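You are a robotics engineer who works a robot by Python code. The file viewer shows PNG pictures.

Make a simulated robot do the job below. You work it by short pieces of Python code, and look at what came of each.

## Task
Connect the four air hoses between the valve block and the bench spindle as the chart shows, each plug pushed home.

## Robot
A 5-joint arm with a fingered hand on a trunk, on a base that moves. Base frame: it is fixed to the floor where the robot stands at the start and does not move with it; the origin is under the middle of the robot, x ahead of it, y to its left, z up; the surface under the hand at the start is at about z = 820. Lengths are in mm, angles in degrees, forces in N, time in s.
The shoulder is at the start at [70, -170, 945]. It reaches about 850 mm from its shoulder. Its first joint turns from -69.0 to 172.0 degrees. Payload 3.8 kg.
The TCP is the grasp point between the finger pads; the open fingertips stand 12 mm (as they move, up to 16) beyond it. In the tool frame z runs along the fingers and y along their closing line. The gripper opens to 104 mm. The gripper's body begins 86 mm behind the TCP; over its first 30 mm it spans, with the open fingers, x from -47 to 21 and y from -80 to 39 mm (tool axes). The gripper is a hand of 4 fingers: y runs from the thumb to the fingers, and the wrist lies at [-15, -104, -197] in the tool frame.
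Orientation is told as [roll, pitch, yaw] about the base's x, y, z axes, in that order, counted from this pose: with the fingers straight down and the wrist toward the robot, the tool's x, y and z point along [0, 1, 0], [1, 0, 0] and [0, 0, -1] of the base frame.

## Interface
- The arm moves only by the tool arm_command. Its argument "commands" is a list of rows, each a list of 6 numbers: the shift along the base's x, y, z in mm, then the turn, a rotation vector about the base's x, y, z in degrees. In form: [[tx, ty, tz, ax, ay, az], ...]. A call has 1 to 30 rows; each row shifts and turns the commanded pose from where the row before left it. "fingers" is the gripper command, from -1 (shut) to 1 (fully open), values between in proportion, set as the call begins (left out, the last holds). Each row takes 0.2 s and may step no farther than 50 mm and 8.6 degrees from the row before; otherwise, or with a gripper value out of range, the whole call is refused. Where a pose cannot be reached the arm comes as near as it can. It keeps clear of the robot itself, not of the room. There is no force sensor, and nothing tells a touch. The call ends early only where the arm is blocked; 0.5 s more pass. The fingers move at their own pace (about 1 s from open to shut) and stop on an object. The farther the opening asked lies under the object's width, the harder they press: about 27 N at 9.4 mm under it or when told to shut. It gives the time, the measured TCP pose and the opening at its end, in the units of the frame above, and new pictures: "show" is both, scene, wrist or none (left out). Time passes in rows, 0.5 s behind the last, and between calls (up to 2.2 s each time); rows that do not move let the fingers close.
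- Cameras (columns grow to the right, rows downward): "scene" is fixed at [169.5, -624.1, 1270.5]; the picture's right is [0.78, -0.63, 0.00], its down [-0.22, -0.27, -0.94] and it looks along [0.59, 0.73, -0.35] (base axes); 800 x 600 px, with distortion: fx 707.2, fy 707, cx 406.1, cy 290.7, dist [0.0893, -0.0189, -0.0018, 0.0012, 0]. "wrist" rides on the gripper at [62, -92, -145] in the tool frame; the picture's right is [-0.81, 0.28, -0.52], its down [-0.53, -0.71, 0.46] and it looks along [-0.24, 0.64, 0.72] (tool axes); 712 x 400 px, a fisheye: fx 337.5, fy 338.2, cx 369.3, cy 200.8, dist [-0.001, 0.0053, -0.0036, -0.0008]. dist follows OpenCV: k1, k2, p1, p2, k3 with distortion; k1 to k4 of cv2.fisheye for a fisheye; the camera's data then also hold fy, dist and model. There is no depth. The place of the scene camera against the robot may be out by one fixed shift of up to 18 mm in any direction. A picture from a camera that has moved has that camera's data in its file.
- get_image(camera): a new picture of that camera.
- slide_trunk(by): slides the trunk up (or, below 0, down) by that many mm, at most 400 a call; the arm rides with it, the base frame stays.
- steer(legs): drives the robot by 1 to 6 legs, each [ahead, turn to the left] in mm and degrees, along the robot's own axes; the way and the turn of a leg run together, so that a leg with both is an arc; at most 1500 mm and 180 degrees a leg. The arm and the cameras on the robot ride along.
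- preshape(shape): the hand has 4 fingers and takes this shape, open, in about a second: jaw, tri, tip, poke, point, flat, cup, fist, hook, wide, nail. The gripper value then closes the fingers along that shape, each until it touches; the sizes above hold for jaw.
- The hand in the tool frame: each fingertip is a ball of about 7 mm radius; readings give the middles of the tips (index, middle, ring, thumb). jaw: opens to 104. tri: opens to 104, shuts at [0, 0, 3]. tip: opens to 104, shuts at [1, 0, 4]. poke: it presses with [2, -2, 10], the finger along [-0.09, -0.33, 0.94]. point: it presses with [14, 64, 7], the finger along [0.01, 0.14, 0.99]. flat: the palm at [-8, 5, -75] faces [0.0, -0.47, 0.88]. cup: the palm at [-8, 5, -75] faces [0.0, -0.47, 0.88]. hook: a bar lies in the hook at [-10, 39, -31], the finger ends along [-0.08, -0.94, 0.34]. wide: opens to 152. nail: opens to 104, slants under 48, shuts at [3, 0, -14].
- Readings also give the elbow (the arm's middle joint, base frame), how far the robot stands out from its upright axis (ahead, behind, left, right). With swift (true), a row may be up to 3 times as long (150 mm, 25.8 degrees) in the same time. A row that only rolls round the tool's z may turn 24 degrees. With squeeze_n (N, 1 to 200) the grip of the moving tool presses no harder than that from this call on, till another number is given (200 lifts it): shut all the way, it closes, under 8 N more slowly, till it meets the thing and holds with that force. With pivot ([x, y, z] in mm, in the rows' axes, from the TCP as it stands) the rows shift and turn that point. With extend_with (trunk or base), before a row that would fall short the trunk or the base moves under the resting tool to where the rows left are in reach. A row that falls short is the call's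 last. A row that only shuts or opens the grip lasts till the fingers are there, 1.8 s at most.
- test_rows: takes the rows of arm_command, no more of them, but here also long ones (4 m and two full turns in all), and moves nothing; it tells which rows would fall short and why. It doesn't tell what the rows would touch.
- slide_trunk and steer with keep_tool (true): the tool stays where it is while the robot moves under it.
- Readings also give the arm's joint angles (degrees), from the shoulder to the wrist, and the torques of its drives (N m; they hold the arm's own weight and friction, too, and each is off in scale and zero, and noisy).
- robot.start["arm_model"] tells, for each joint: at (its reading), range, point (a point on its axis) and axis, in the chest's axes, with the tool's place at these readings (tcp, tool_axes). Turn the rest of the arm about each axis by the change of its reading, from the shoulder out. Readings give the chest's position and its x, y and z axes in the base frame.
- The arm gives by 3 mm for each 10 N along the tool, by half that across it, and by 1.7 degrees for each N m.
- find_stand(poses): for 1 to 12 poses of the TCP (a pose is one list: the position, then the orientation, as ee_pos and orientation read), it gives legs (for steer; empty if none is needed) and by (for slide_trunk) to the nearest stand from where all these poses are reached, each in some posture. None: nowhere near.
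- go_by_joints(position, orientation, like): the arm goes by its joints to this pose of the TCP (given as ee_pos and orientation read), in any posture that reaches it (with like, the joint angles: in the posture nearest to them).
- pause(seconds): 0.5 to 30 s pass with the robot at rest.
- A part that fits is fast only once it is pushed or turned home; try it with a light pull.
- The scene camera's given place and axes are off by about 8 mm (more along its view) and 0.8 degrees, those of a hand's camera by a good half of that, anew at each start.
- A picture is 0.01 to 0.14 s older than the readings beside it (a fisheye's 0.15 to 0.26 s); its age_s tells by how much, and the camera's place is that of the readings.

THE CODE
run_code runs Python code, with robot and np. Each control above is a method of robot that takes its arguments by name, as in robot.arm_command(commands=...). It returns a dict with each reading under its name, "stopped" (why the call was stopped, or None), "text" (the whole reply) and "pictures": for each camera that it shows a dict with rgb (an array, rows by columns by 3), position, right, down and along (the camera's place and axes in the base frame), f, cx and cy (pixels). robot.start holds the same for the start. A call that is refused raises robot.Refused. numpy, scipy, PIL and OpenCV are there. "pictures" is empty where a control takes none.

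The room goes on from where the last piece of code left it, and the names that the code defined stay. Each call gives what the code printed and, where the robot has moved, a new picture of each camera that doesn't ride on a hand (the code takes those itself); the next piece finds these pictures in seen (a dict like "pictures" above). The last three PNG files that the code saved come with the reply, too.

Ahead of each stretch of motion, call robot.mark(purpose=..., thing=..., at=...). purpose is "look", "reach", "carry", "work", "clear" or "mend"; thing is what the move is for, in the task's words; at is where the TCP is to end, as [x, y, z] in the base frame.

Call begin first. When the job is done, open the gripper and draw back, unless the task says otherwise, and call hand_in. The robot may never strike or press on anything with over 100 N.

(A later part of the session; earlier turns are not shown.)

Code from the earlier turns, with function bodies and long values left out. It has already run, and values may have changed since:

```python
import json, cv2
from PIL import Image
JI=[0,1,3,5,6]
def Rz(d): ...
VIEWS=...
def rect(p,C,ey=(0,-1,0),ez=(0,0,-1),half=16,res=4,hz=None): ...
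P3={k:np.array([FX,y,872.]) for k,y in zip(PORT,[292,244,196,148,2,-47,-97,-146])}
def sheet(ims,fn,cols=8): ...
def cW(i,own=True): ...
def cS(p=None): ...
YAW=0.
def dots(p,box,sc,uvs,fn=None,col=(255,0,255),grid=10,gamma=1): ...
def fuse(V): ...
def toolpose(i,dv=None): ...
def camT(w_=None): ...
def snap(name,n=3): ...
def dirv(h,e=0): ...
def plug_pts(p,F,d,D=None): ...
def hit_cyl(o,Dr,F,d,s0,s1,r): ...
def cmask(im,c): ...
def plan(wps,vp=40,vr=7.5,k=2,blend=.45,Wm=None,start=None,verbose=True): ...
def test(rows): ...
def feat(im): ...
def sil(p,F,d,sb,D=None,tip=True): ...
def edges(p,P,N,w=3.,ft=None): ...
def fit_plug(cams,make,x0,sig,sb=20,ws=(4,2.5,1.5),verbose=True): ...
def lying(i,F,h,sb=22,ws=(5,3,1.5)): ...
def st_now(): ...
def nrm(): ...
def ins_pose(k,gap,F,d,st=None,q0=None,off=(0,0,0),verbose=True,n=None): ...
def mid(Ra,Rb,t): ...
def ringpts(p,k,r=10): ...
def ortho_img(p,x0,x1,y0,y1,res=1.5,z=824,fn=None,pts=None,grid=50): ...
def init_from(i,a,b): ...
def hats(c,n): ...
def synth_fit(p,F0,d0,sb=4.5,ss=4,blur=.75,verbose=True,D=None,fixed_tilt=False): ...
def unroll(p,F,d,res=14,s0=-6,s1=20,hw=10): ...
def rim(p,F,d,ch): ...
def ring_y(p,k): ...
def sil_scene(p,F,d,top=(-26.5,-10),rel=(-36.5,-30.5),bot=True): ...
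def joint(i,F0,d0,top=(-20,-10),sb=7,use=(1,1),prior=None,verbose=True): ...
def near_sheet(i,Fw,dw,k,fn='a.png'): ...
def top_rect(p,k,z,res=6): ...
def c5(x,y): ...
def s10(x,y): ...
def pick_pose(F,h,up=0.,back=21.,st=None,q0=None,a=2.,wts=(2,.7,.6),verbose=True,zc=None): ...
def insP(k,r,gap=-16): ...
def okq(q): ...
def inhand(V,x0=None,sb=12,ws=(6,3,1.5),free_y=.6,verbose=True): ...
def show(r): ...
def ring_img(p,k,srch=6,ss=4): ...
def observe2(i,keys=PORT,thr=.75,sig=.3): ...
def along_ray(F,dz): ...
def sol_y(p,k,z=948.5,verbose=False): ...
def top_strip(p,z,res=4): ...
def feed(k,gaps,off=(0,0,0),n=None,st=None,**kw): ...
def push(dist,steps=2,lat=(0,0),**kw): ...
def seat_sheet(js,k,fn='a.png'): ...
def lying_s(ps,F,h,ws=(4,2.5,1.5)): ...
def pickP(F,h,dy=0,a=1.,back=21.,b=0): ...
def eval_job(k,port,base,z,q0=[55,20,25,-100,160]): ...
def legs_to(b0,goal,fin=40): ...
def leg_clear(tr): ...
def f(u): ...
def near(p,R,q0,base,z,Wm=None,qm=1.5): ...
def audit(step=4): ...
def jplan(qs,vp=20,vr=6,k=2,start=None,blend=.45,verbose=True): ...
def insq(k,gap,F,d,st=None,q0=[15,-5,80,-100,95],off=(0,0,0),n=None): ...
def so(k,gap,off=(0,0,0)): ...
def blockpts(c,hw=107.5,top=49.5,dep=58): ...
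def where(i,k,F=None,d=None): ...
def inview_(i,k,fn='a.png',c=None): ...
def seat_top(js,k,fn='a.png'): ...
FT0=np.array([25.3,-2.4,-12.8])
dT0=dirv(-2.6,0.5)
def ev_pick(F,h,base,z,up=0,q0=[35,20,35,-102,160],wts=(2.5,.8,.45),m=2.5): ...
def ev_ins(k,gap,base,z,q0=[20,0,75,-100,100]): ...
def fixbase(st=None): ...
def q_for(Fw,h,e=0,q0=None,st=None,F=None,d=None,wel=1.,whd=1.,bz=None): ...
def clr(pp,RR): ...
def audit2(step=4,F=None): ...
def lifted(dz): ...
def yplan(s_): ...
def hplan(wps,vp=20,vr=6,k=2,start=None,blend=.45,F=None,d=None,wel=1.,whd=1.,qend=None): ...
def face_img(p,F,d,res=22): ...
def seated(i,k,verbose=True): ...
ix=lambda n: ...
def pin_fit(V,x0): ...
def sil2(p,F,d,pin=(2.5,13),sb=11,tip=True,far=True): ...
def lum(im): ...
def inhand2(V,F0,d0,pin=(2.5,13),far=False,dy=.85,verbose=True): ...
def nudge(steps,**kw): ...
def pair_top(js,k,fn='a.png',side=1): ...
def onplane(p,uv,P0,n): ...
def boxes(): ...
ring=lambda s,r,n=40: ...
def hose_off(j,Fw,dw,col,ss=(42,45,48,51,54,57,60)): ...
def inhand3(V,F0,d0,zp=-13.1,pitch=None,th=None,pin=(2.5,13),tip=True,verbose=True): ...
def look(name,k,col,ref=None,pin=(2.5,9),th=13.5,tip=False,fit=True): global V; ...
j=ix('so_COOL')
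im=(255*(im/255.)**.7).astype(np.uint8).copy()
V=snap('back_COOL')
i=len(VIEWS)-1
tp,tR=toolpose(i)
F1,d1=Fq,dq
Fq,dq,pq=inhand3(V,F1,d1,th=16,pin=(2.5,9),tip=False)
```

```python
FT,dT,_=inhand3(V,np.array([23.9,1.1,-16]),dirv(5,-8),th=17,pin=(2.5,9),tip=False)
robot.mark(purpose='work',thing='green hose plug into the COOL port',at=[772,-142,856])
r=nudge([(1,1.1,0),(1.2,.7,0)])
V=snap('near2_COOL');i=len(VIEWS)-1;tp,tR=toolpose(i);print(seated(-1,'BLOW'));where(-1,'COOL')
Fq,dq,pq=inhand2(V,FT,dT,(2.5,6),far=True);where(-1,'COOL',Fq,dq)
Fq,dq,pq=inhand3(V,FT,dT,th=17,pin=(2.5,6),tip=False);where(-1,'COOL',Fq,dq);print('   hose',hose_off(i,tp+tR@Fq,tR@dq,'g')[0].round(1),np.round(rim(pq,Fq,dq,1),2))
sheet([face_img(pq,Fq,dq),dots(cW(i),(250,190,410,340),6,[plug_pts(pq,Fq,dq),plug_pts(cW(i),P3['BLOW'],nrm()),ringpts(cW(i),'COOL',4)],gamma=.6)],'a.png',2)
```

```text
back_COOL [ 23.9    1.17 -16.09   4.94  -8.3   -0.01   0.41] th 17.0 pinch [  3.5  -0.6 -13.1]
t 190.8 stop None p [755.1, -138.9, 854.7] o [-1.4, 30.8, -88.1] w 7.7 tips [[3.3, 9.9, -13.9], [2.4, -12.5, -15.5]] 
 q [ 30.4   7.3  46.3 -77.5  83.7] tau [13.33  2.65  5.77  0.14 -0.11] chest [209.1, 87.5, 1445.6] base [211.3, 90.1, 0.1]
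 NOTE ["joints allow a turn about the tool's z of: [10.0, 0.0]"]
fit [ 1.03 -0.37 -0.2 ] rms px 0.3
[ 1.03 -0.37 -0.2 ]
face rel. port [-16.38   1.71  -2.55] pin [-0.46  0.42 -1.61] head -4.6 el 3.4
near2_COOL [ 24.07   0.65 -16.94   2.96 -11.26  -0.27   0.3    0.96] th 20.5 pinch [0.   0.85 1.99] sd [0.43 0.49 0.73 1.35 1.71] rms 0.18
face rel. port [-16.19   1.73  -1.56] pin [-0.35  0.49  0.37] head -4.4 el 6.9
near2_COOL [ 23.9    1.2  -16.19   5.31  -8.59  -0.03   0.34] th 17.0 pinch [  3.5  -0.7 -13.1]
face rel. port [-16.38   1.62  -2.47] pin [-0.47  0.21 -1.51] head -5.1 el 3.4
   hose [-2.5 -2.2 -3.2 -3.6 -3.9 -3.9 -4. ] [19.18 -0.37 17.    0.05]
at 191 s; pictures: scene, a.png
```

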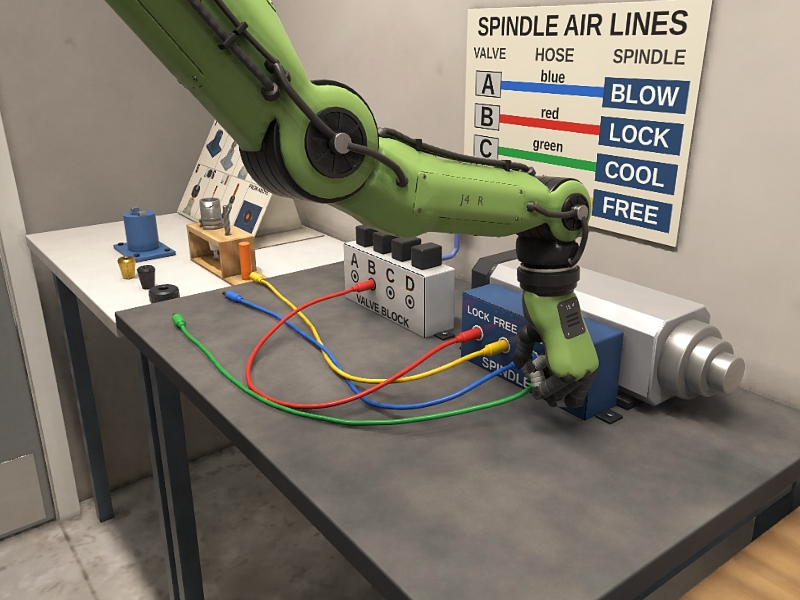

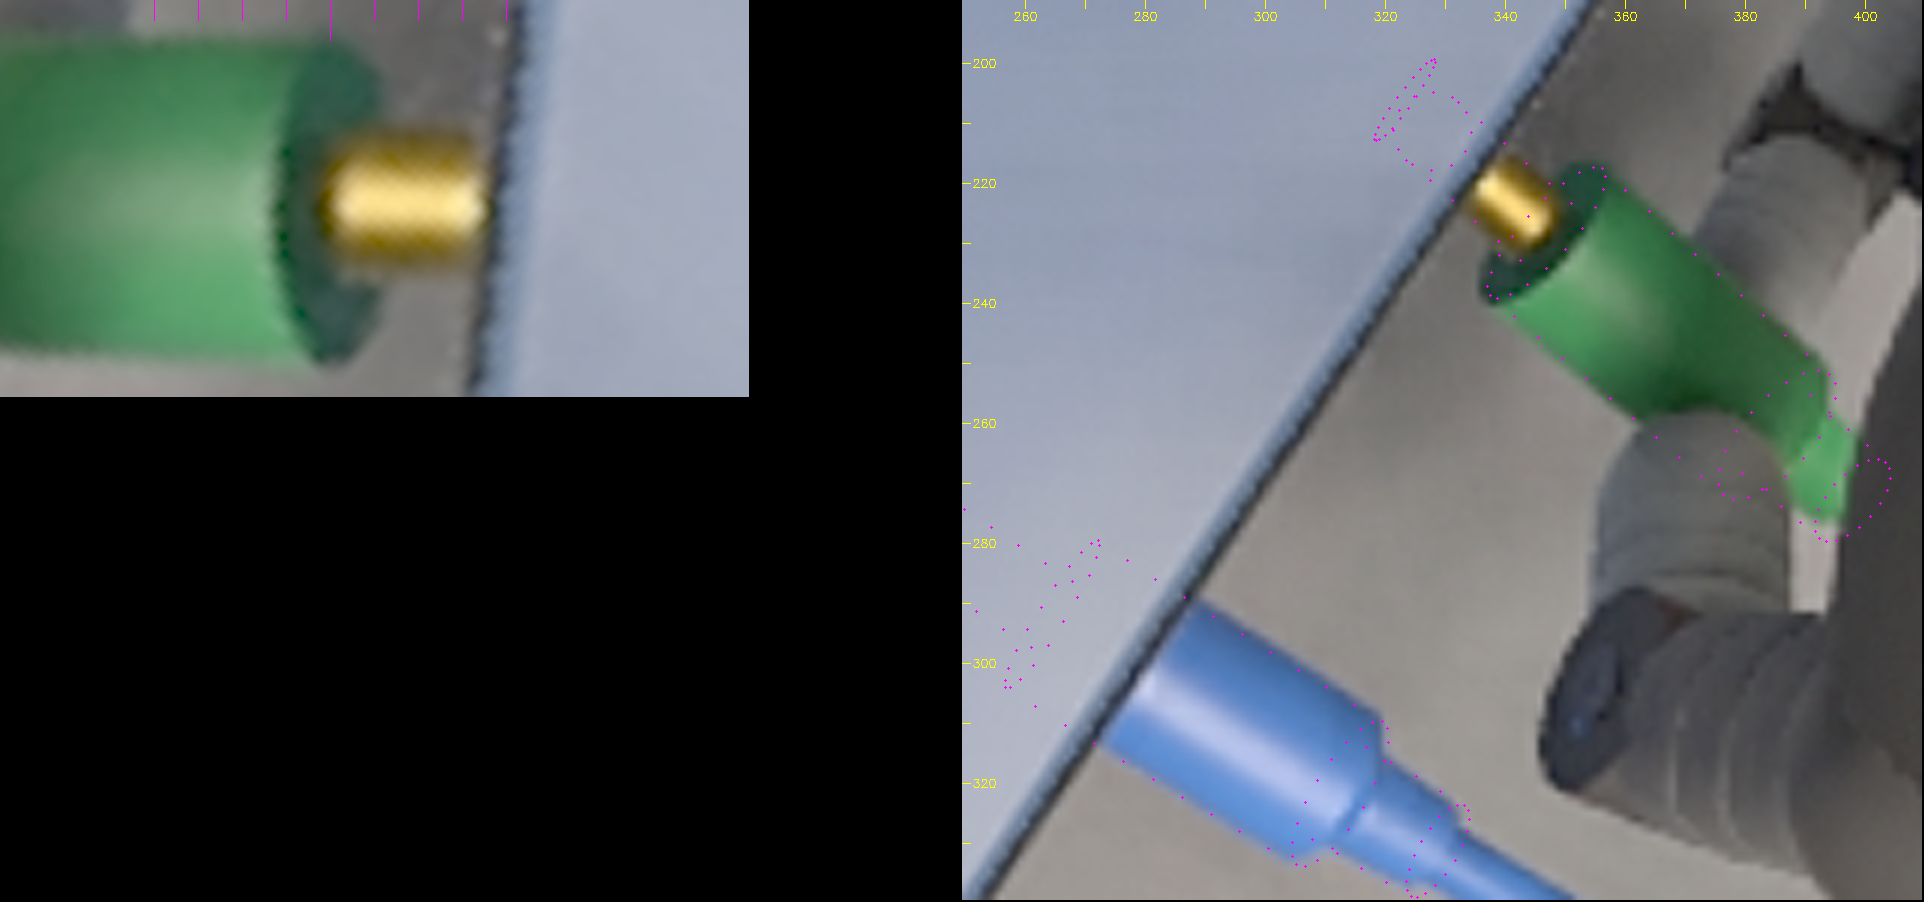

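```python
r=nudge([(1,-.7,0),(1.5,-.3,0),(1.5,-.2,.2)])
V=snap('in2_COOL');i=len(VIEWS)-1;tp,tR=toolpose(i);print(seated(-1,'BLOW'));where(-1,'COOL')
pq=dict(camT(),rgb=V['p']['rgb'])
sheet([face_img(pq,FT,dT),dots(cW(i),(250,190,410,340),6,[plug_pts(pq,FT,dT),plug_pts(cW(i),P3['BLOW'],nrm()),ringpts(cW(i),'COOL',4)],gamma=.6)],'a.png',2)
```

```text
t 191.7 stop None p [755.7, -140.1, 854.1] o [-1.5, 31.0, -88.2] w 8.1 tips [[3.3, 9.9, -13.9], [0.5, -13.4, -15.1]] 
 q [ 31.2   7.3  44.7 -76.8  83.6] tau [15.7   2.84  7.6   1.17  0.05] chest [208.7, 87.6, 1446.0] base [211.3, 90.1, 0.1]
 NOTE ["joints allow a turn about the tool's z of: [0.0, 0.0]"]
fit [ 1.34 -0.88 -0.18] rms px 0.27
[ 1.34 -0.88 -0.18]
face rel. port [-15.09   0.39  -3.96] pin [ 0.83 -0.91 -3.05] head -4.7 el 3.3
at 192 s; pictures: scene, a.png
```

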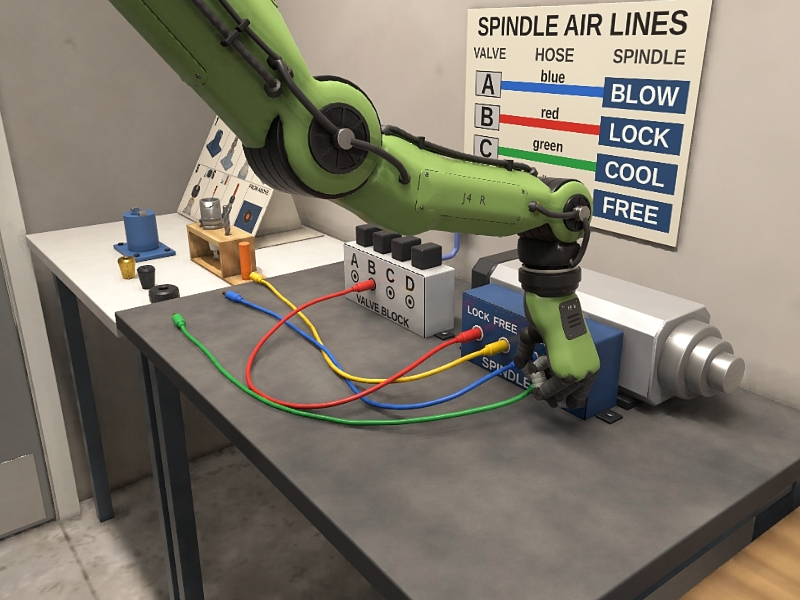

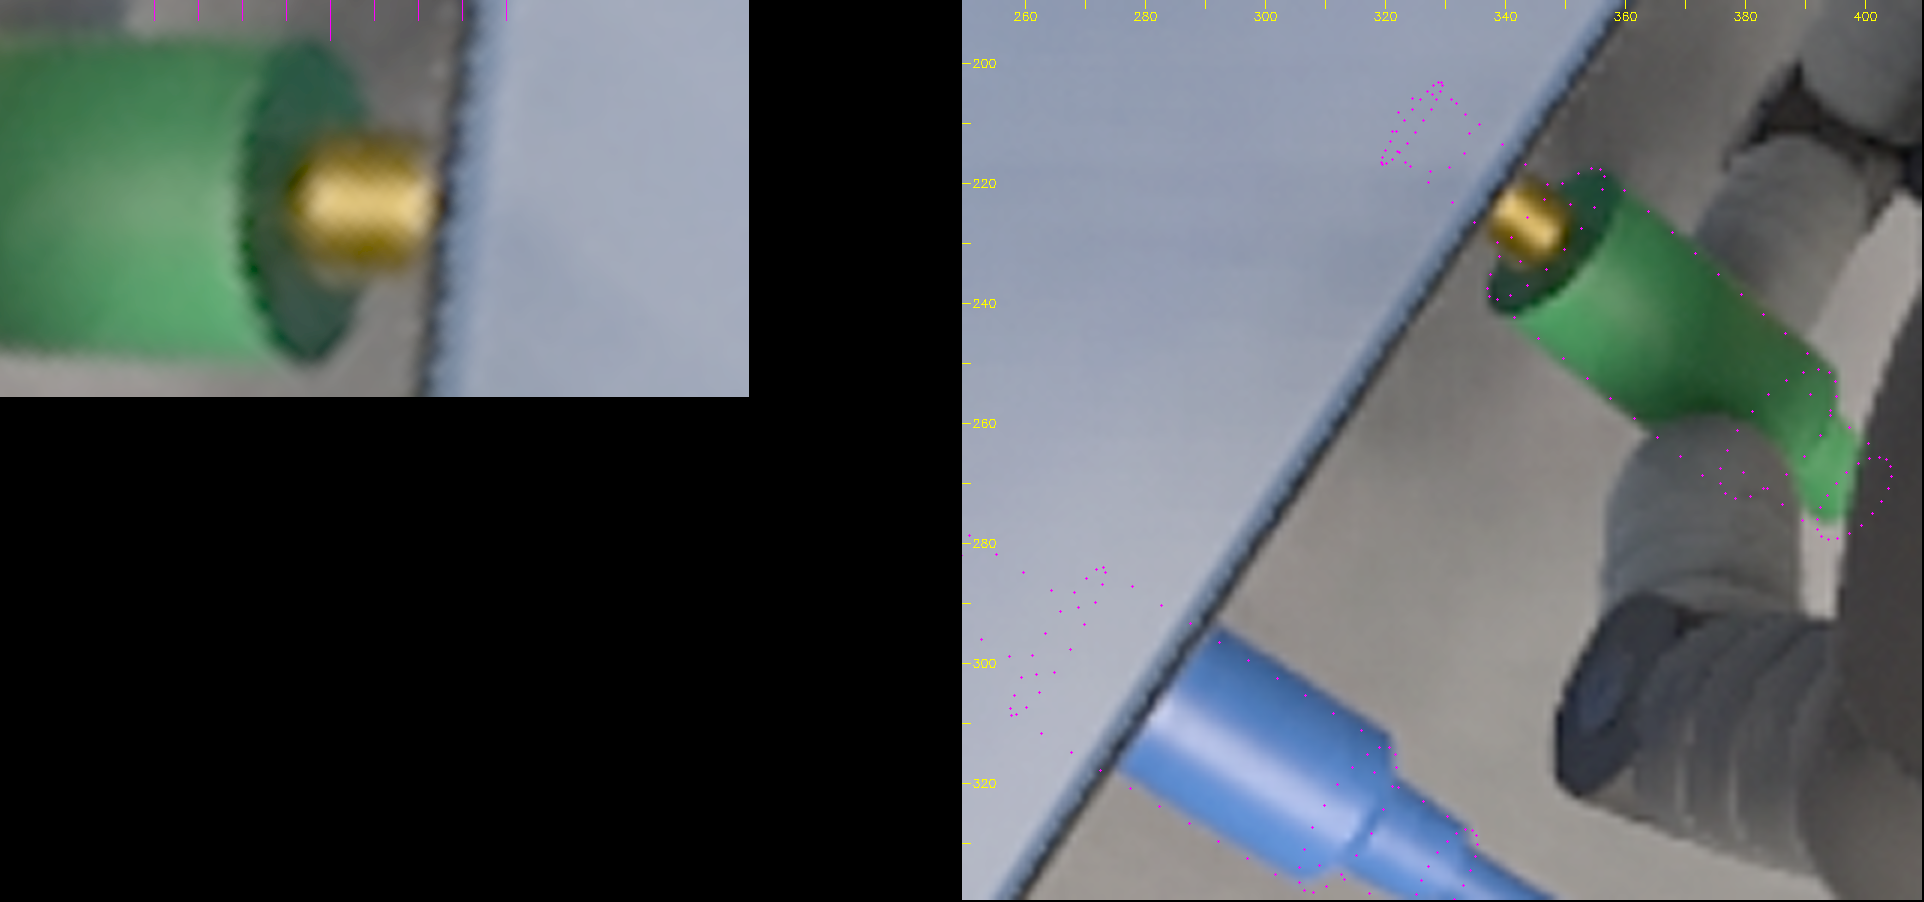

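```python
ims=[]
def rear(j,Fw,dw,txt):
    ps=cS(VIEWS[j]['s']);v=Fw-ps['position'];v/=np.linalg.norm(v);ex_=np.cross(v,[0,0,1.]);ex_/=np.linalg.norm(ex_);ez_=np.cross(v,ex_);C=Fw-40*dw
    im=rect(ps,C,ey=ex_,ez=ez_,half=13,hz=12,res=14);im=(255*(im/255.)**.65).astype(np.uint8).copy()
    f=lambda X:(int((13+(X-C)@ex_)*14),int((12+(X-C)@ez_)*14));a=np.cross(dw,v);a/=np.linalg.norm(a)
    for s_,r_ in [(s_,4.5) for s_ in np.arange(28,38.1,1)]+[(s_,0) for s_ in np.arange(38,60,2)]+[(s_,7) for s_ in np.arange(20,28.1,1)]:
        for sg in (1,-1): cv2.circle(im,f(Fw-s_*dw+sg*r_*a),1,(255,0,255),-1)
    cv2.putText(im,txt,(5,18),0,.55,(255,255,0));return im
for n_,F0_,d0_,th,pin in (('near_COOL',[25.8,.3,-15.7],dirv(3.8,-6.8),16,(2.5,11)),('in_COOL',[24.3,.2,-17],dirv(4,-11),20,(1.5,4)),('back_COOL',[23.9,1.1,-16],dirv(5,-8),17,(2.5,9)),('near2_COOL',[24,1,-16.5],dirv(4,-10),19,(2.5,6)),('in2_COOL',[22.8,.8,-17],dirv(3,-12),None,(1.5,4))):
    j=ix(n_)
    if th is None:
        F_,d_,p_=inhand2(VIEWS[j],np.array(F0_),d0_,pin,far=True);th=rim(p_,F_,d_,1)[0];print('rim',th);F0_,d0_=F_,d_
    F_,d_,p_=inhand3(VIEWS[j],np.array(F0_),d0_,th=th,pin=pin,tip=False);f_,dd=where(j,'COOL',F_,d_);tp,tR=toolpose(j);ims.append(rear(j,tp+tR@F_,tR@d_,n_+' %.1f'%(f_+16*dd)[2]))
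j=ix('hi_bR')
for k in ('LOCK','FREE'): ims.append(rear(j,P3[k],nrm(),'seated '+k))
ims.append(rear(ix('hi_gR'),P3['BLOW'],nrm(),'seated BLOW'))
for n_,k,F0_,d0_,th in (('near_LOCK','LOCK',FT0,dT0,13.4),('back_FREE','FREE',[25.3,-.3,-12.7],dirv(4,1),9.6)):
    j=ix(n_);F_,d_,p_=inhand3(VIEWS[j],np.array(F0_),d0_,th=th,pin=(2.5,9),tip=False);f_,dd=where(j,k,F_,d_);tp,tR=toolpose(j);ims.append(rear(j,tp+tR@F_,tR@d_,n_+' %.1f'%(f_+16*dd)[2]))
sheet(ims,'a.png',5)
```

```text
near_COOL [ 25.8    0.22 -15.78   3.77  -6.84  -0.01   0.27] th 16.0 pinch [  3.5   -1.24 -13.1 ]
face rel. port [-19.6   -0.24  -0.06] pin [-3.63 -1.04  0.71] head -2.9 el 2.7
in_COOL [ 24.3    0.01 -17.2    3.67 -11.12  -0.04   0.28] th 20.0 pinch [  3.5   -1.32 -13.1 ]
face rel. port [-15.74  -0.86  -0.58] pin [ 0.1  -2.26  1.19] head -5.0 el 6.4
back_COOL [ 23.9    1.17 -16.09   4.94  -8.3   -0.01   0.41] th 17.0 pinch [  3.5  -0.6 -13.1]
face rel. port [-19.3   -0.05  -1.6 ] pin [-3.38 -1.34 -0.64] head -4.6 el 3.4
near2_COOL [ 24.     0.76 -16.76   4.03 -10.11  -0.03   0.3 ] th 19.0 pinch [  3.5   -0.68 -13.1 ]
face rel. port [-16.27   1.71  -1.76] pin [-0.39  0.39 -0.26] head -4.8 el 5.4
in2_COOL [ 23.4   -0.76 -18.27   0.38 -13.31  -0.32   0.23   0.87] th 24.1 pinch [-0.    0.85  1.32] sd [0.49 0.56 0.83 1.48 1.8 ] rms 0.19
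rim 24.08976577055666
in2_COOL [ 23.4   -0.4  -17.8    0.3  -13.28  -0.23   0.24] th 24.1 pinch [  3.5  -0.5 -13.1]
face rel. port [-15.56   0.82  -1.68] pin [ 0.17 -0.1   1.07] head -3.3 el 9.8
near_LOCK [ 25.3   -2.2  -12.7   -2.61   1.04  -0.02   0.16] th 13.4 pinch [  3.5   -1.21 -13.1 ]
face rel. port [-19.62   0.01  -0.57] pin [-3.62  0.03 -0.84] head 0.0 el -1.0
back_FREE [ 25.3   -0.29 -12.71   3.96   1.03  -0.01   0.32] th 9.6 pinch [  3.5  -1.8 -13.1]
face rel. port [-16.88  -0.65  -0.55] pin [-0.89 -1.17 -0.85] head -1.9 el -1.1
at 192 s; pictures: a.png
```

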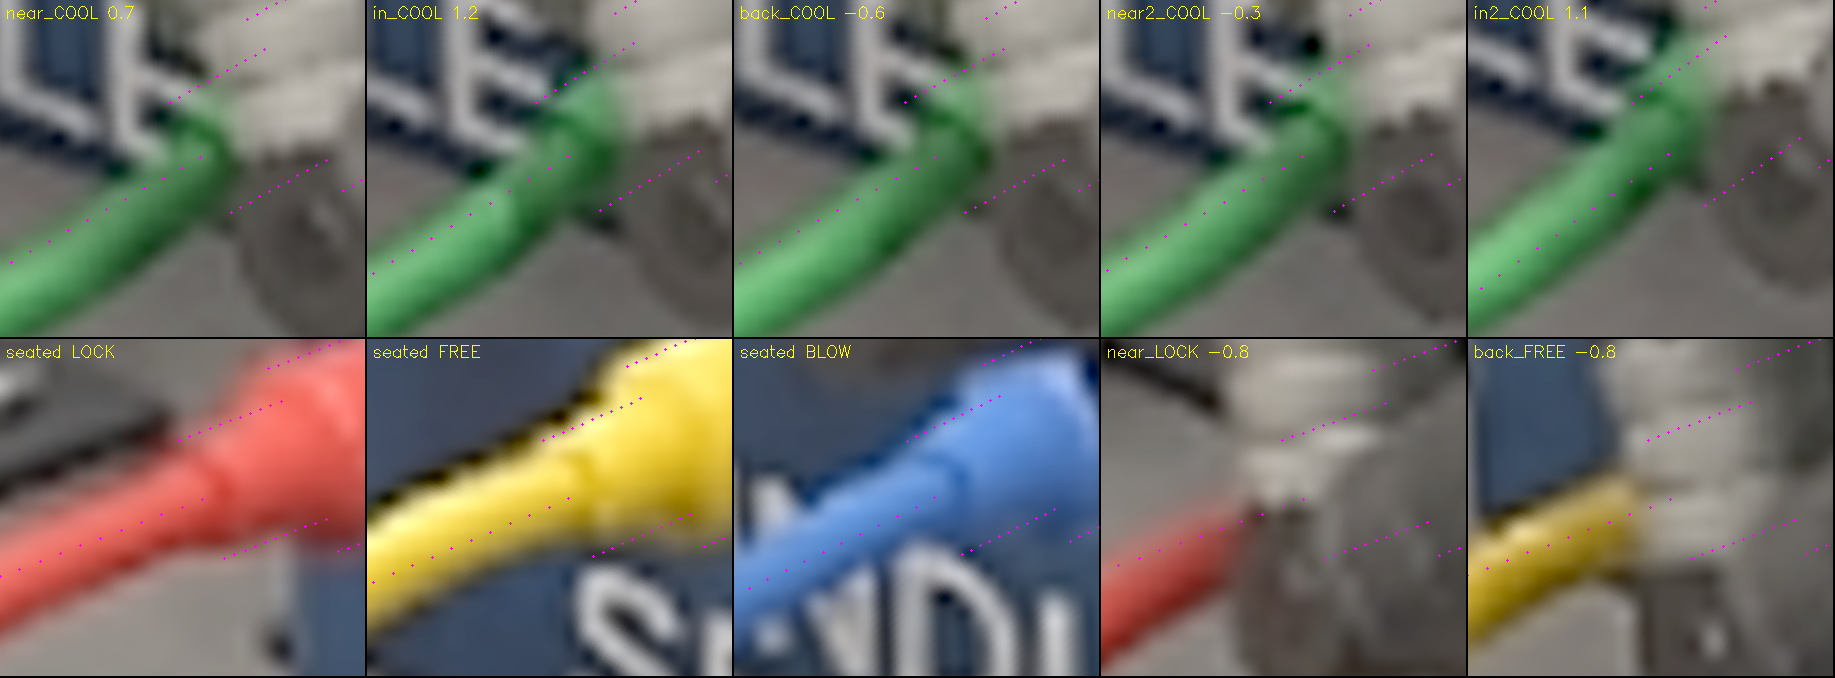

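```python
robot.mark(purpose='mend',thing='green plug, tip caught above the COOL hole',at=[752,-140,853])
r=nudge([(-4,0,0),(-4,.2,-1.0),(1.2,0,-.6)])
def meas(name,k,ref,col,pin,ch=1,th=None):
    global V
    V=snap(name);i=len(VIEWS)-1;tp,tR=toolpose(i);rf=seated(-1,ref,False) if ref else np.zeros(3);print('ref',rf.round(2))
    F_,d_,p_=inhand2(V,FT,dT,pin,far=True);t2=np.degrees(np.arcsin((p_['position']-F_)@d_/np.linalg.norm(p_['position']-F_)));t1=rim(p_,F_,d_,ch)[0];print('th: outline %.1f rim %.1f'%(t2,t1))
    F_,d_,p_=inhand3(V,F_,d_,th=(t1+t2-.8)/2 if th is None else th,pin=pin,tip=False);f_,dd=where(i,k,F_,d_);print('TIP against ref',(f_+16*dd-[rf[0],rf[1],0]).round(2))
    ex=[plug_pts(cW(i),P3[ref],nrm())] if ref else []
    sheet([face_img(p_,F_,d_),dots(cW(i),(250,190,410,340),5,[plug_pts(p_,F_,d_),ringpts(cW(i),k,4)]+ex,gamma=.6),rear(i,tp+tR@F_,tR@d_,name)],'a.png',2);return F_,d_
Fq,dq=meas('back2_COOL','COOL','BLOW','g',(2.5,8))
```

```text
t 192.6 stop None p [751.1, -139.9, 853.0] o [-1.4, 30.8, -88.1] w 7.8 tips [[3.3, 9.9, -13.9], [2.8, -12.9, -14.3]] 
 q [ 29.7   7.3  47.2 -77.7  83.8] tau [13.06  2.51  5.31  0.   -0.18] chest [211.0, 88.2, 1445.7] base [211.4, 90.1, 0.1]
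 NOTE ["joints allow a turn about the tool's z of: [10.0, 0.0]"]
ref [ 0.98 -1.07 -0.14]
back2_COOL [ 24.51  -0.7  -18.09  -0.14 -13.2   -0.18   0.29   0.36] th 24.0 pinch [0.   0.85 1.05] sd [0.33 0.4  0.59 1.02 1.25] rms 0.19
th: outline 24.0 rim 23.3
back2_COOL [ 24.5   -0.5  -17.83   0.39 -12.69  -0.02   0.31] th 23.2 pinch [  3.5   -0.64 -13.1 ]
face rel. port [-19.43   1.21  -2.01] pin [-3.67  0.39  0.63] head -2.9 el 9.5
TIP against ref [-4.65  1.46  0.63]
at 193 s; pictures: scene, a.png
```

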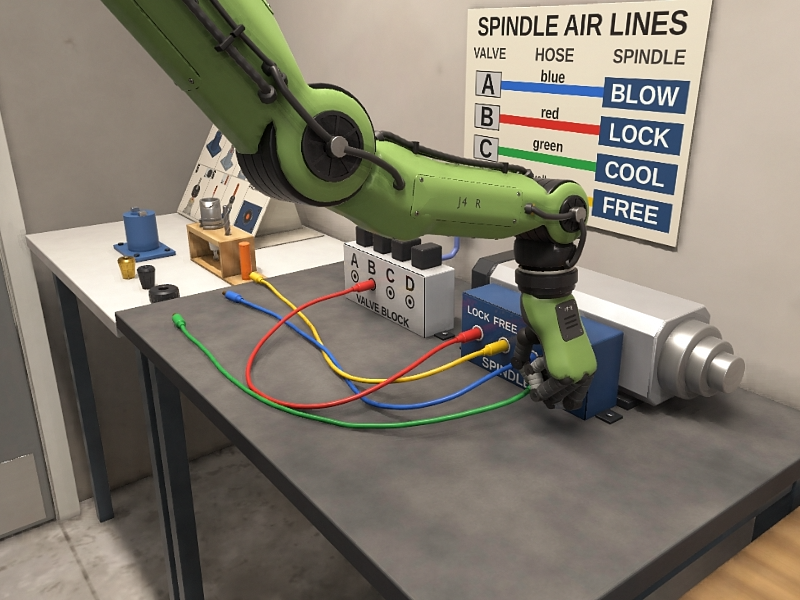

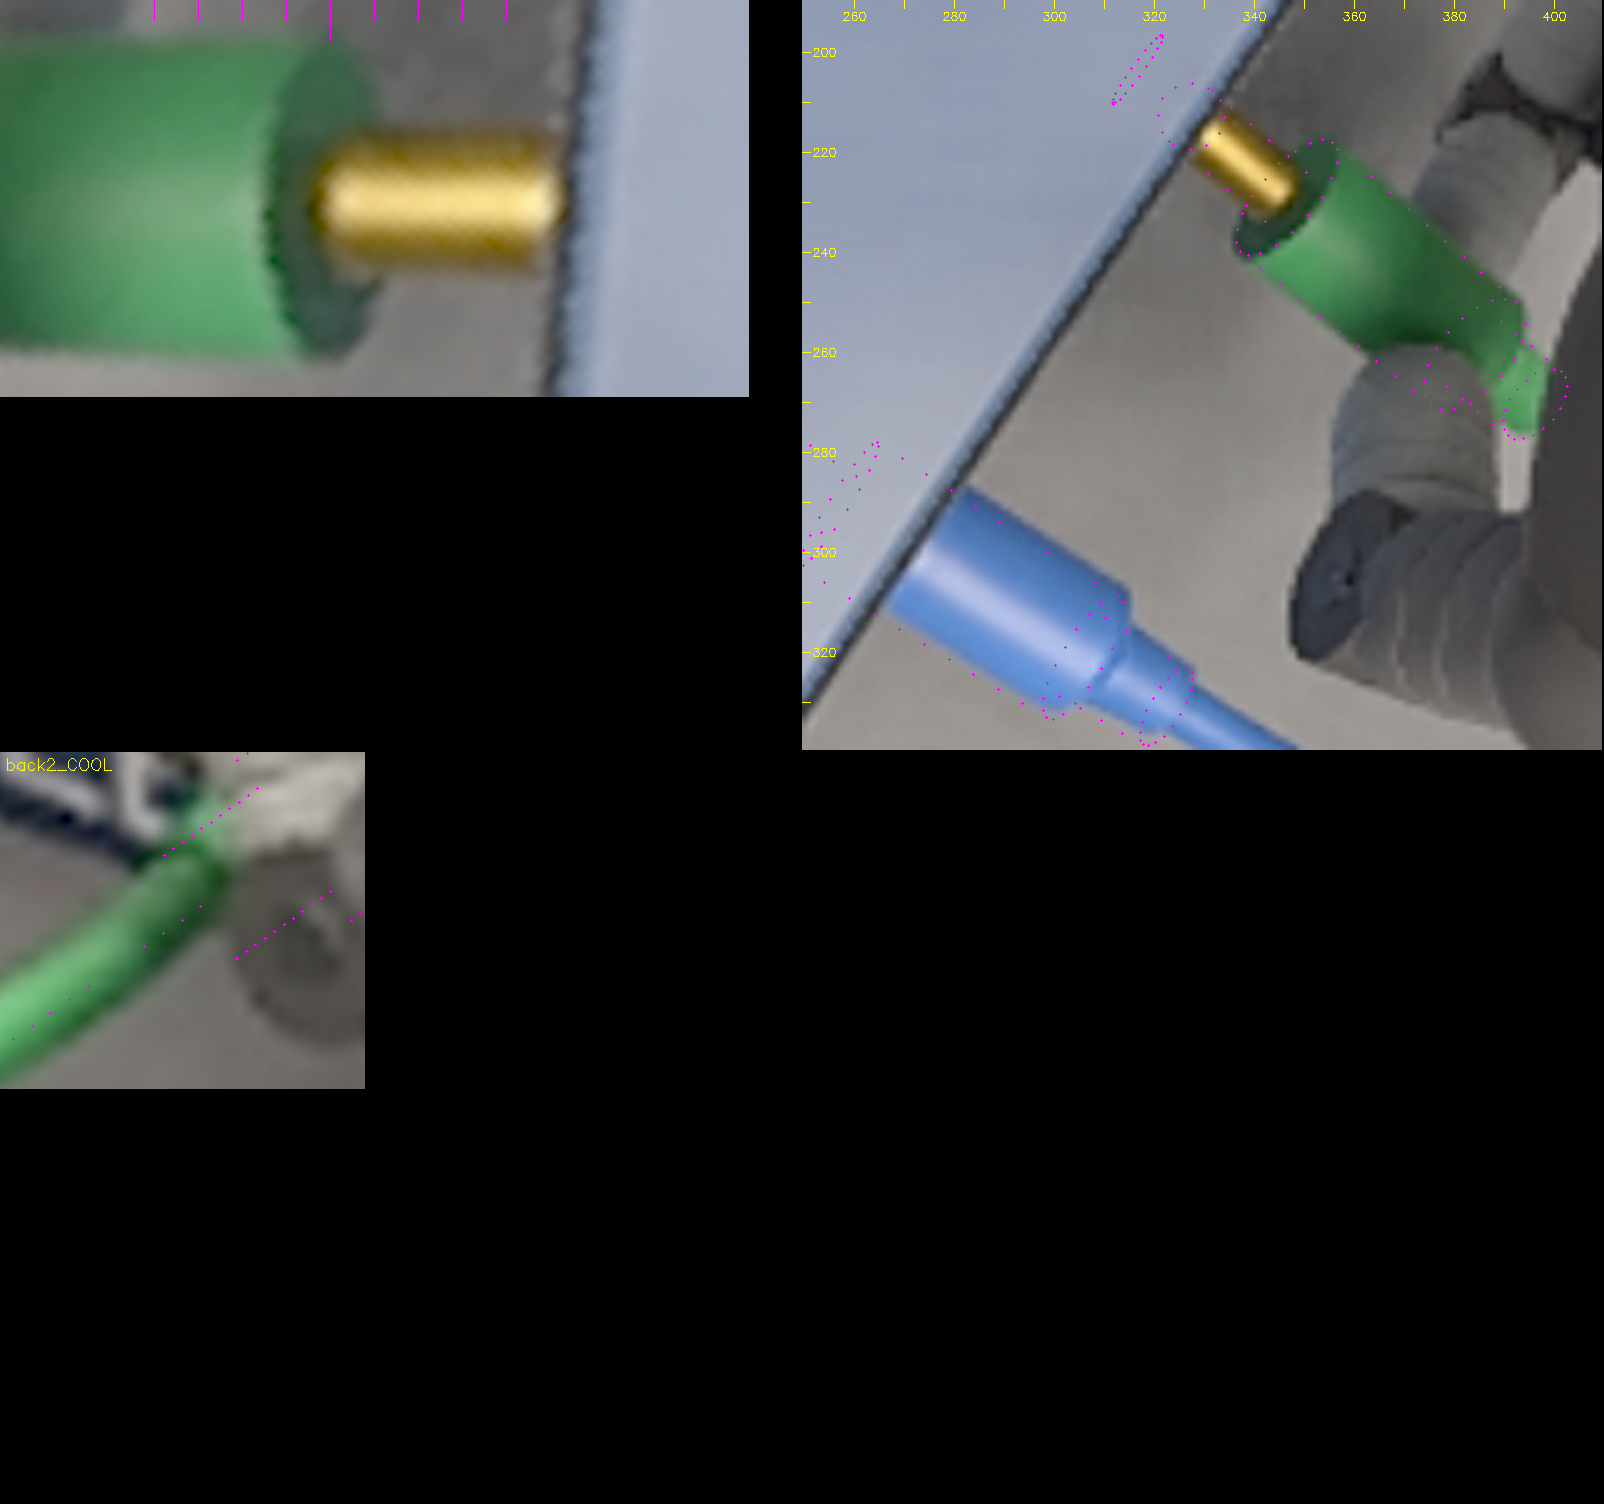

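```python
FT,dT=Fq,dq
robot.mark(purpose='work',thing='green hose plug into the COOL port',at=[772,-141,857])
r=nudge([(.4,-.7,-1.6),(.4,-.6,-1.4),(0,0,0),(2,0,0),(2,0,0),(2,0,.2)])
V=snap('in3_COOL');i=len(VIEWS)-1;tp,tR=toolpose(i);print(seated(-1,'BLOW'));where(-1,'COOL')
pq=dict(camT(),rgb=V['p']['rgb'])
sheet([face_img(pq,FT,dT),dots(cW(i),(250,190,410,340),5,[plug_pts(pq,FT,dT),plug_pts(cW(i),P3['BLOW'],nrm()),ringpts(cW(i),'COOL',4)],gamma=.6),rear(i,tp+tR@FT,tR@dT,'in3')],'a.png',2)
```

```text
t 194.2 stop None p [757.8, -140.4, 850.8] o [-1.5, 30.9, -88.2] w 7.8 tips [[3.3, 9.9, -13.9], [2.8, -12.9, -14.3]] 
 q [ 31.9   7.3  42.9 -75.6  83.5] tau [13.59  2.77  6.1   0.16 -0.1 ] chest [210.7, 88.1, 1445.7] base [211.3, 90.1, 0.1]
 NOTE ["joints allow a turn about the tool's z of: [0.0, 0.0]"]
fit [ 1.46  0.23 -0.02] rms px 0.275
[ 1.46  0.23 -0.02]
face rel. port [-12.34   0.91  -4.42] pin [ 3.42  0.07 -1.82] head -3.0 el 9.3
at 194 s; pictures: scene, a.png
```

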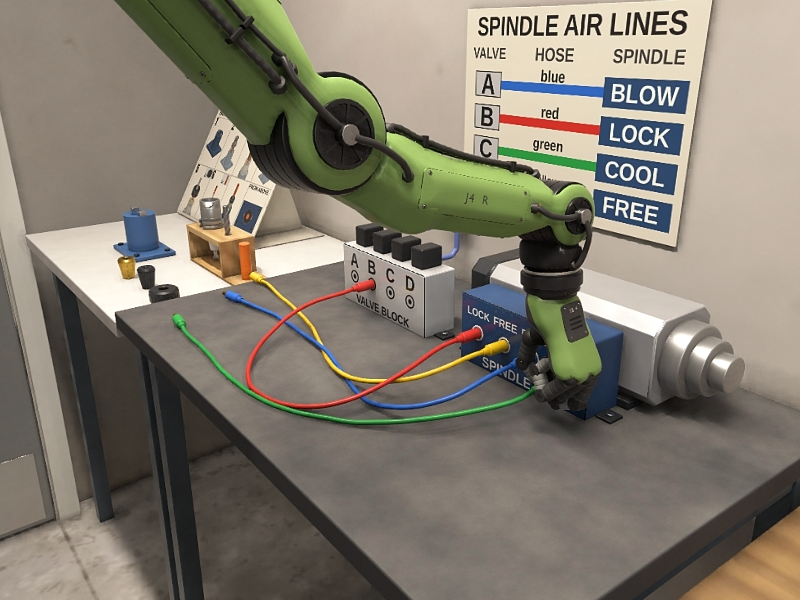

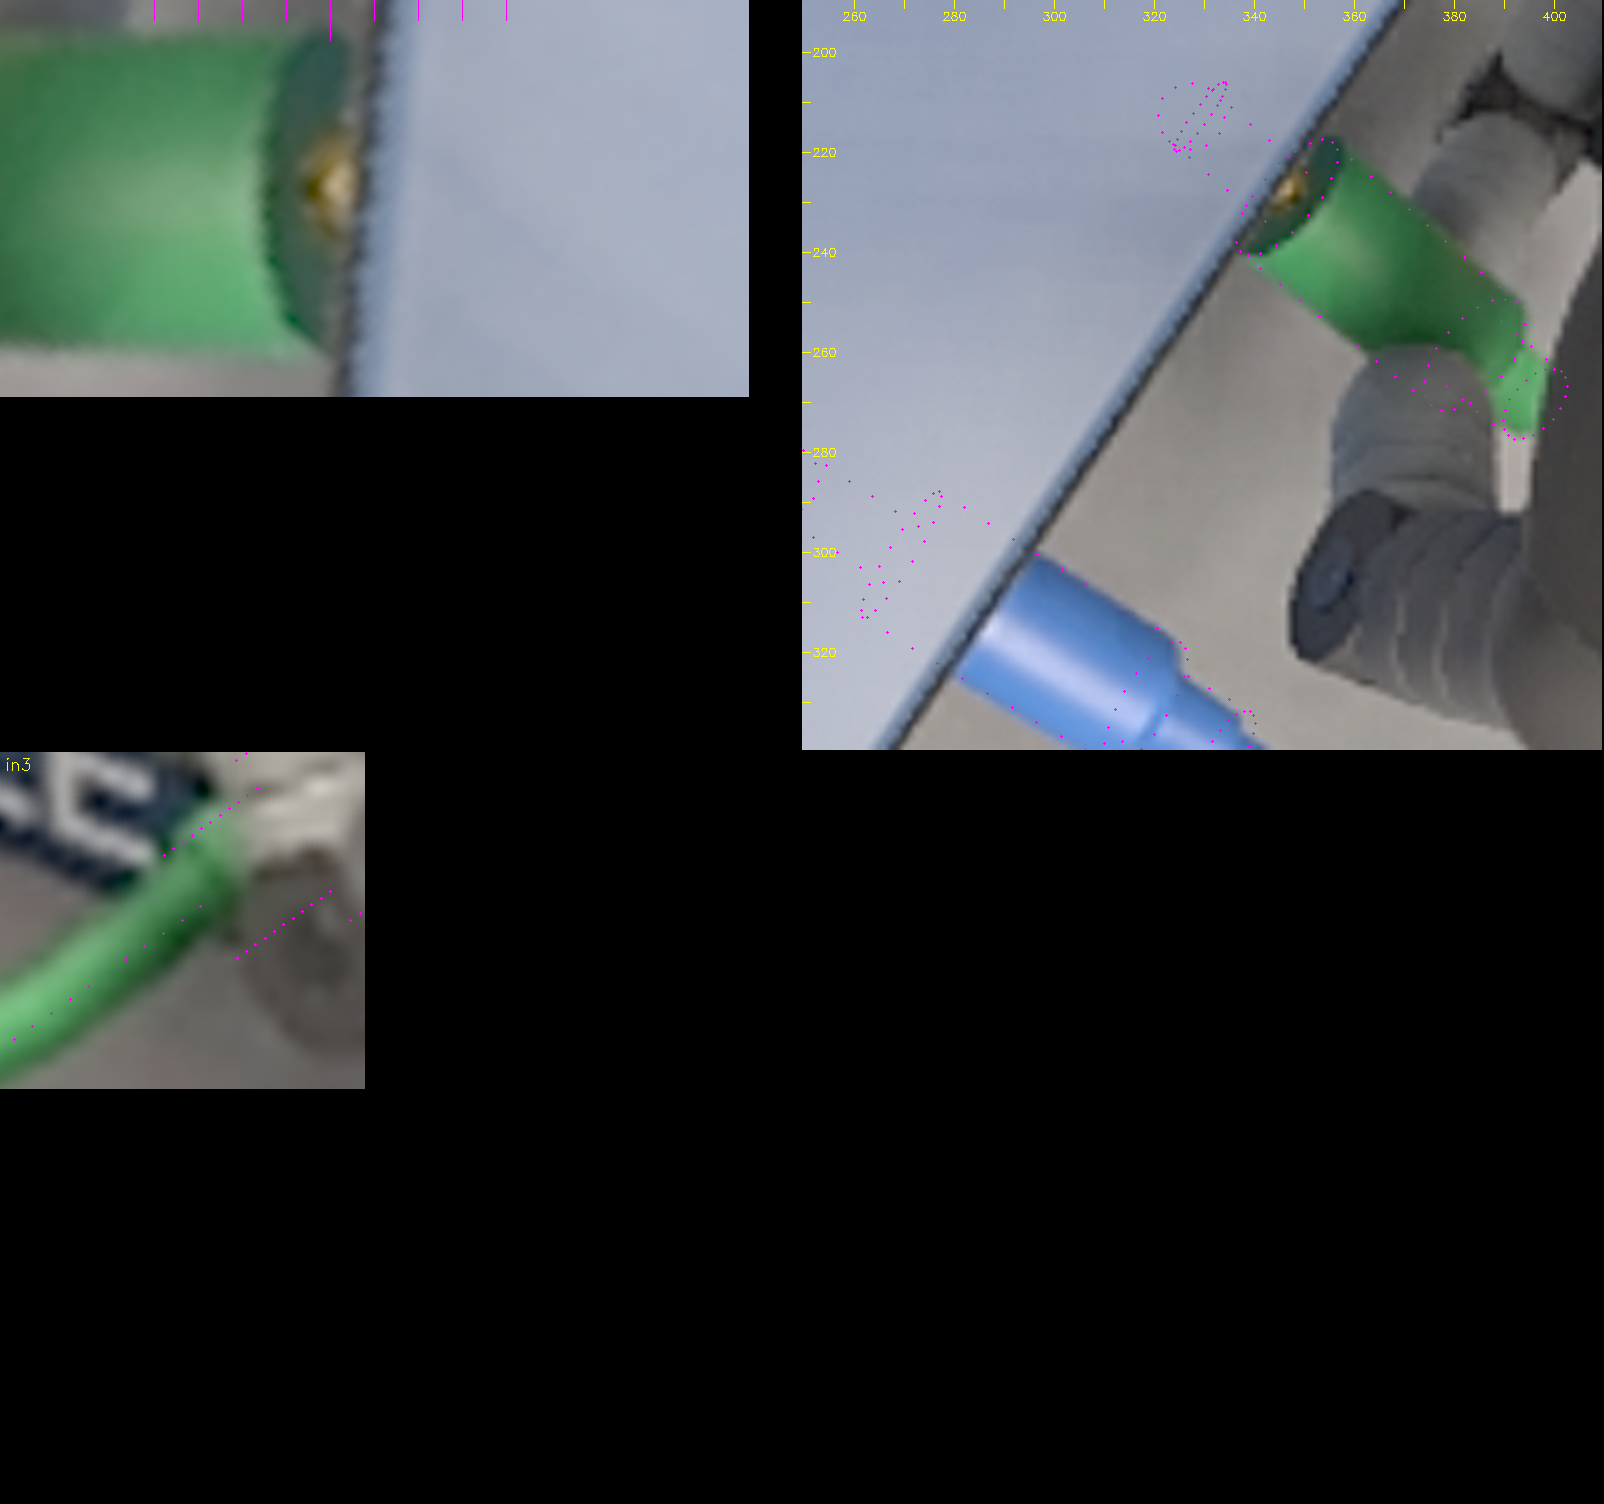

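```python
r=nudge([(2,-.2,.8),(2,-.4,1.5),(1.5,-.5,1.8),(1.5,-.4,1.6),(1.5,-.1,.8)])
V=snap('in4_COOL');i=len(VIEWS)-1;tp,tR=toolpose(i);print(seated(-1,'BLOW'));where(-1,'COOL')
pair_top([-2,-1],'COOL');sheet([rear(i,P3['COOL']-6*nrm(),nrm(),'level, 6 out')],'b.png',1)
```

```text
t 195.5 stop None p [763.2, -143.1, 856.1] o [-1.7, 30.9, -88.3] w 7.4 tips [[3.3, 9.9, -13.9], [2.0, -13.1, -14.8]] 
 q [ 33.5   7.4  41.1 -75.5  83.4] tau [16.47  2.84  7.85  1.2  -0.01] chest [210.5, 88.1, 1445.7] base [211.3, 90.1, 0.1]
 NOTE ["joints allow a turn about the tool's z of: [0.0, 0.0]"]
fit [ 0.87 -0.85 -0.11] rms px 0.23
[ 0.87 -0.85 -0.11]
face rel. port [-6.87 -1.53  0.5 ] pin [ 8.9  -2.39  3.06] head -3.1 el 9.2
at 196 s; pictures: scene, a.png, b.png
```

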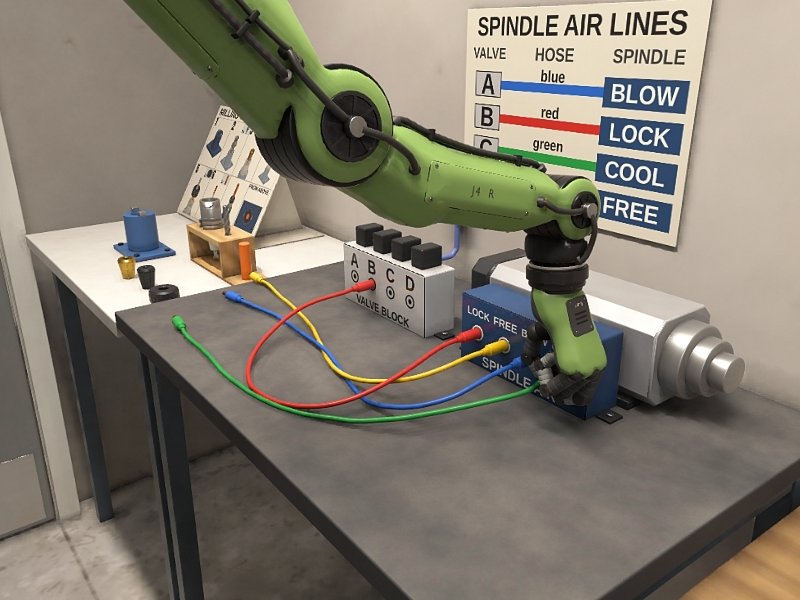

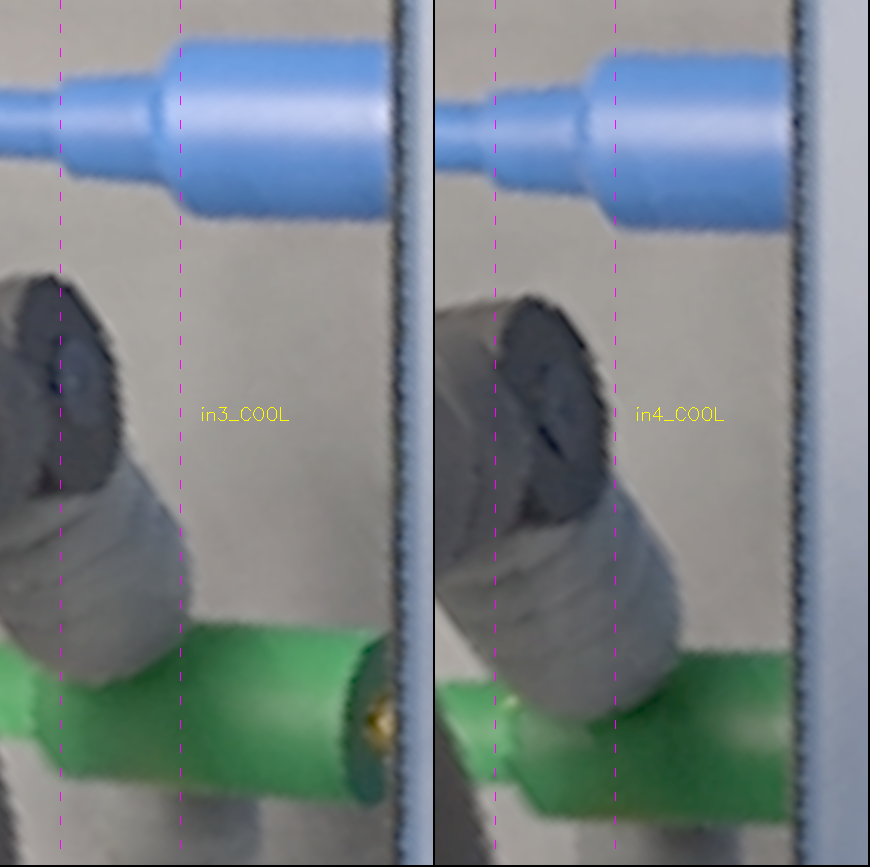

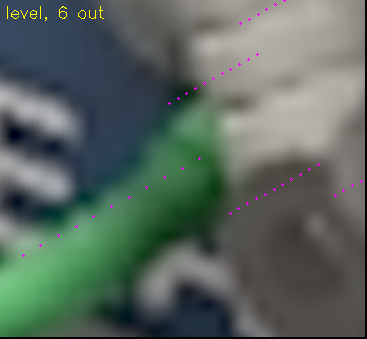

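```python
r=nudge([(3,.3,.3),(3,.3,.3),(3,.2,.3),(3,0,.2),(2.5,0,0)],squeeze_n=24)
V=snap('home_COOL');where(-1,'COOL');pair_top([-2,-1],'COOL')
```

```text
t 196.8 stop None p [769.5, -142.9, 854.0] o [-2.0, 31.3, -88.5] w 7.3 tips [[2.3, 10.0, -13.0], [-1.1, -13.2, -14.4]] 
 q [ 37.3   7.3  33.3 -72.1  82.9] tau [24.59  1.09 12.27  4.93  0.41] chest [204.5, 88.2, 1445.7] base [211.2, 90.1, 0.1]
 NOTE ["joints allow a turn about the tool's z of: [0.0, 0.0]"]
face rel. port [-1.54 -2.22 -1.14] pin [14.24 -3.11  1.34] head -3.2 el 8.9
at 197 s; pictures: scene, a.png
```

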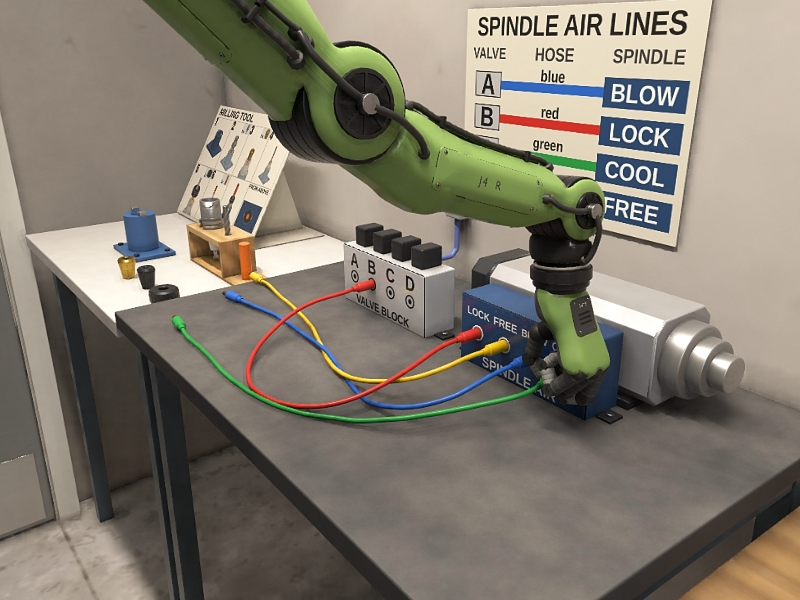

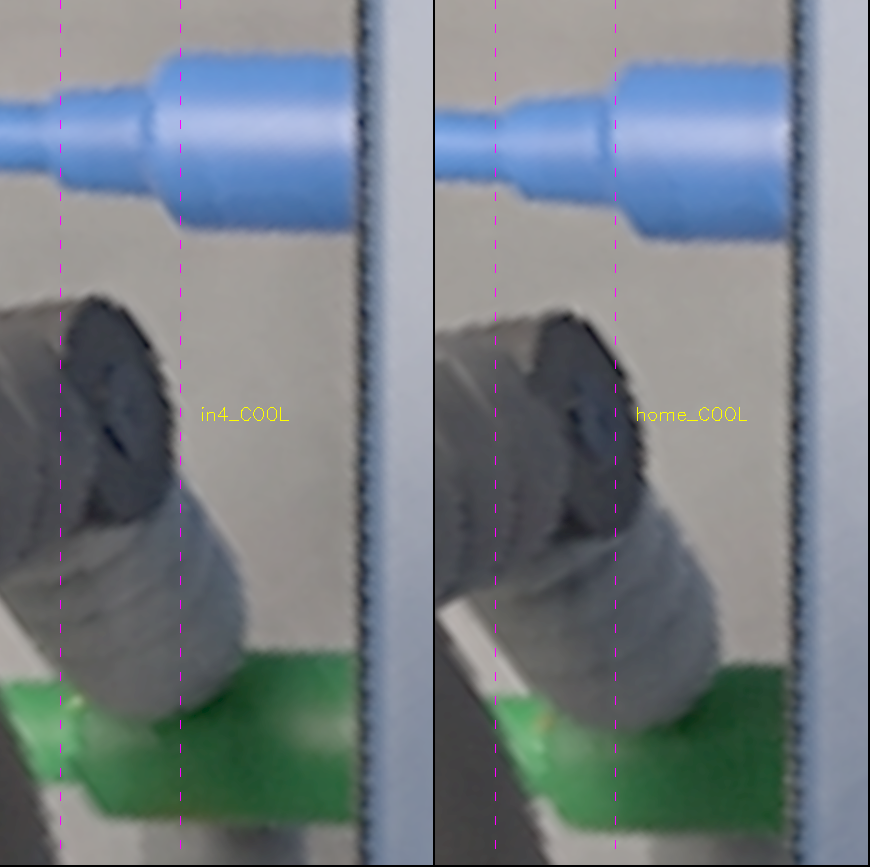

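```python
i=len(VIEWS)-1
sheet([rear(i-1,P3['COOL']-6.5*nrm(),nrm(),'in4: level, 6.5 out'),rear(i,P3['COOL']-5*nrm(),nrm(),'now: level, 5 out'),rear(i,P3['BLOW'],nrm(),'blue')],'b.png',3)
for n_ in ('in_LOCK','home_LOCK','in3_FREE','home_FREE','in_BLOW','home_BLOW','in4_COOL','home_COOL'):
    j=ix(n_);tp,tR=toolpose(j);k=n_.split('_')[1];print(n_,(Rz(YAW).T@(tp+tR@[3,-1.2,-13.1]-P3[k])).round(1),np.array(VIEWS[j]['r']['joint torques'])[JI])
print(clr(*toolpose(i)))
```

```text
in_LOCK [-31.9  -0.9  -0.9] [13.68  1.72  6.81  0.59 -0.05]
home_LOCK [-19.2   0.6  -0.7] [19.53  1.71  9.15  3.05  0.22]
in3_FREE [-29.9   0.    0.8] [14.15 -0.05  6.87  0.8  -0.09]
home_FREE [-20.9   0.7  -0.5] [18.99 -0.5   8.79  2.81  0.04]
in_BLOW [-36.    0.4   0.2] [10.51  4.72  6.3   0.39 -0.07]
home_BLOW [-20.5  -0.   -1.2] [16.54  4.27  8.52  3.05  0.2 ]
in4_COOL [-28.6   0.1  -2.6] [16.47  2.84  7.85  1.2  -0.01]
home_COOL [-23.3  -0.6  -4.2] [24.59  1.09 12.27  4.93  0.41]
(15, 'spb', 9)
at 197 s; pictures: b.png
```

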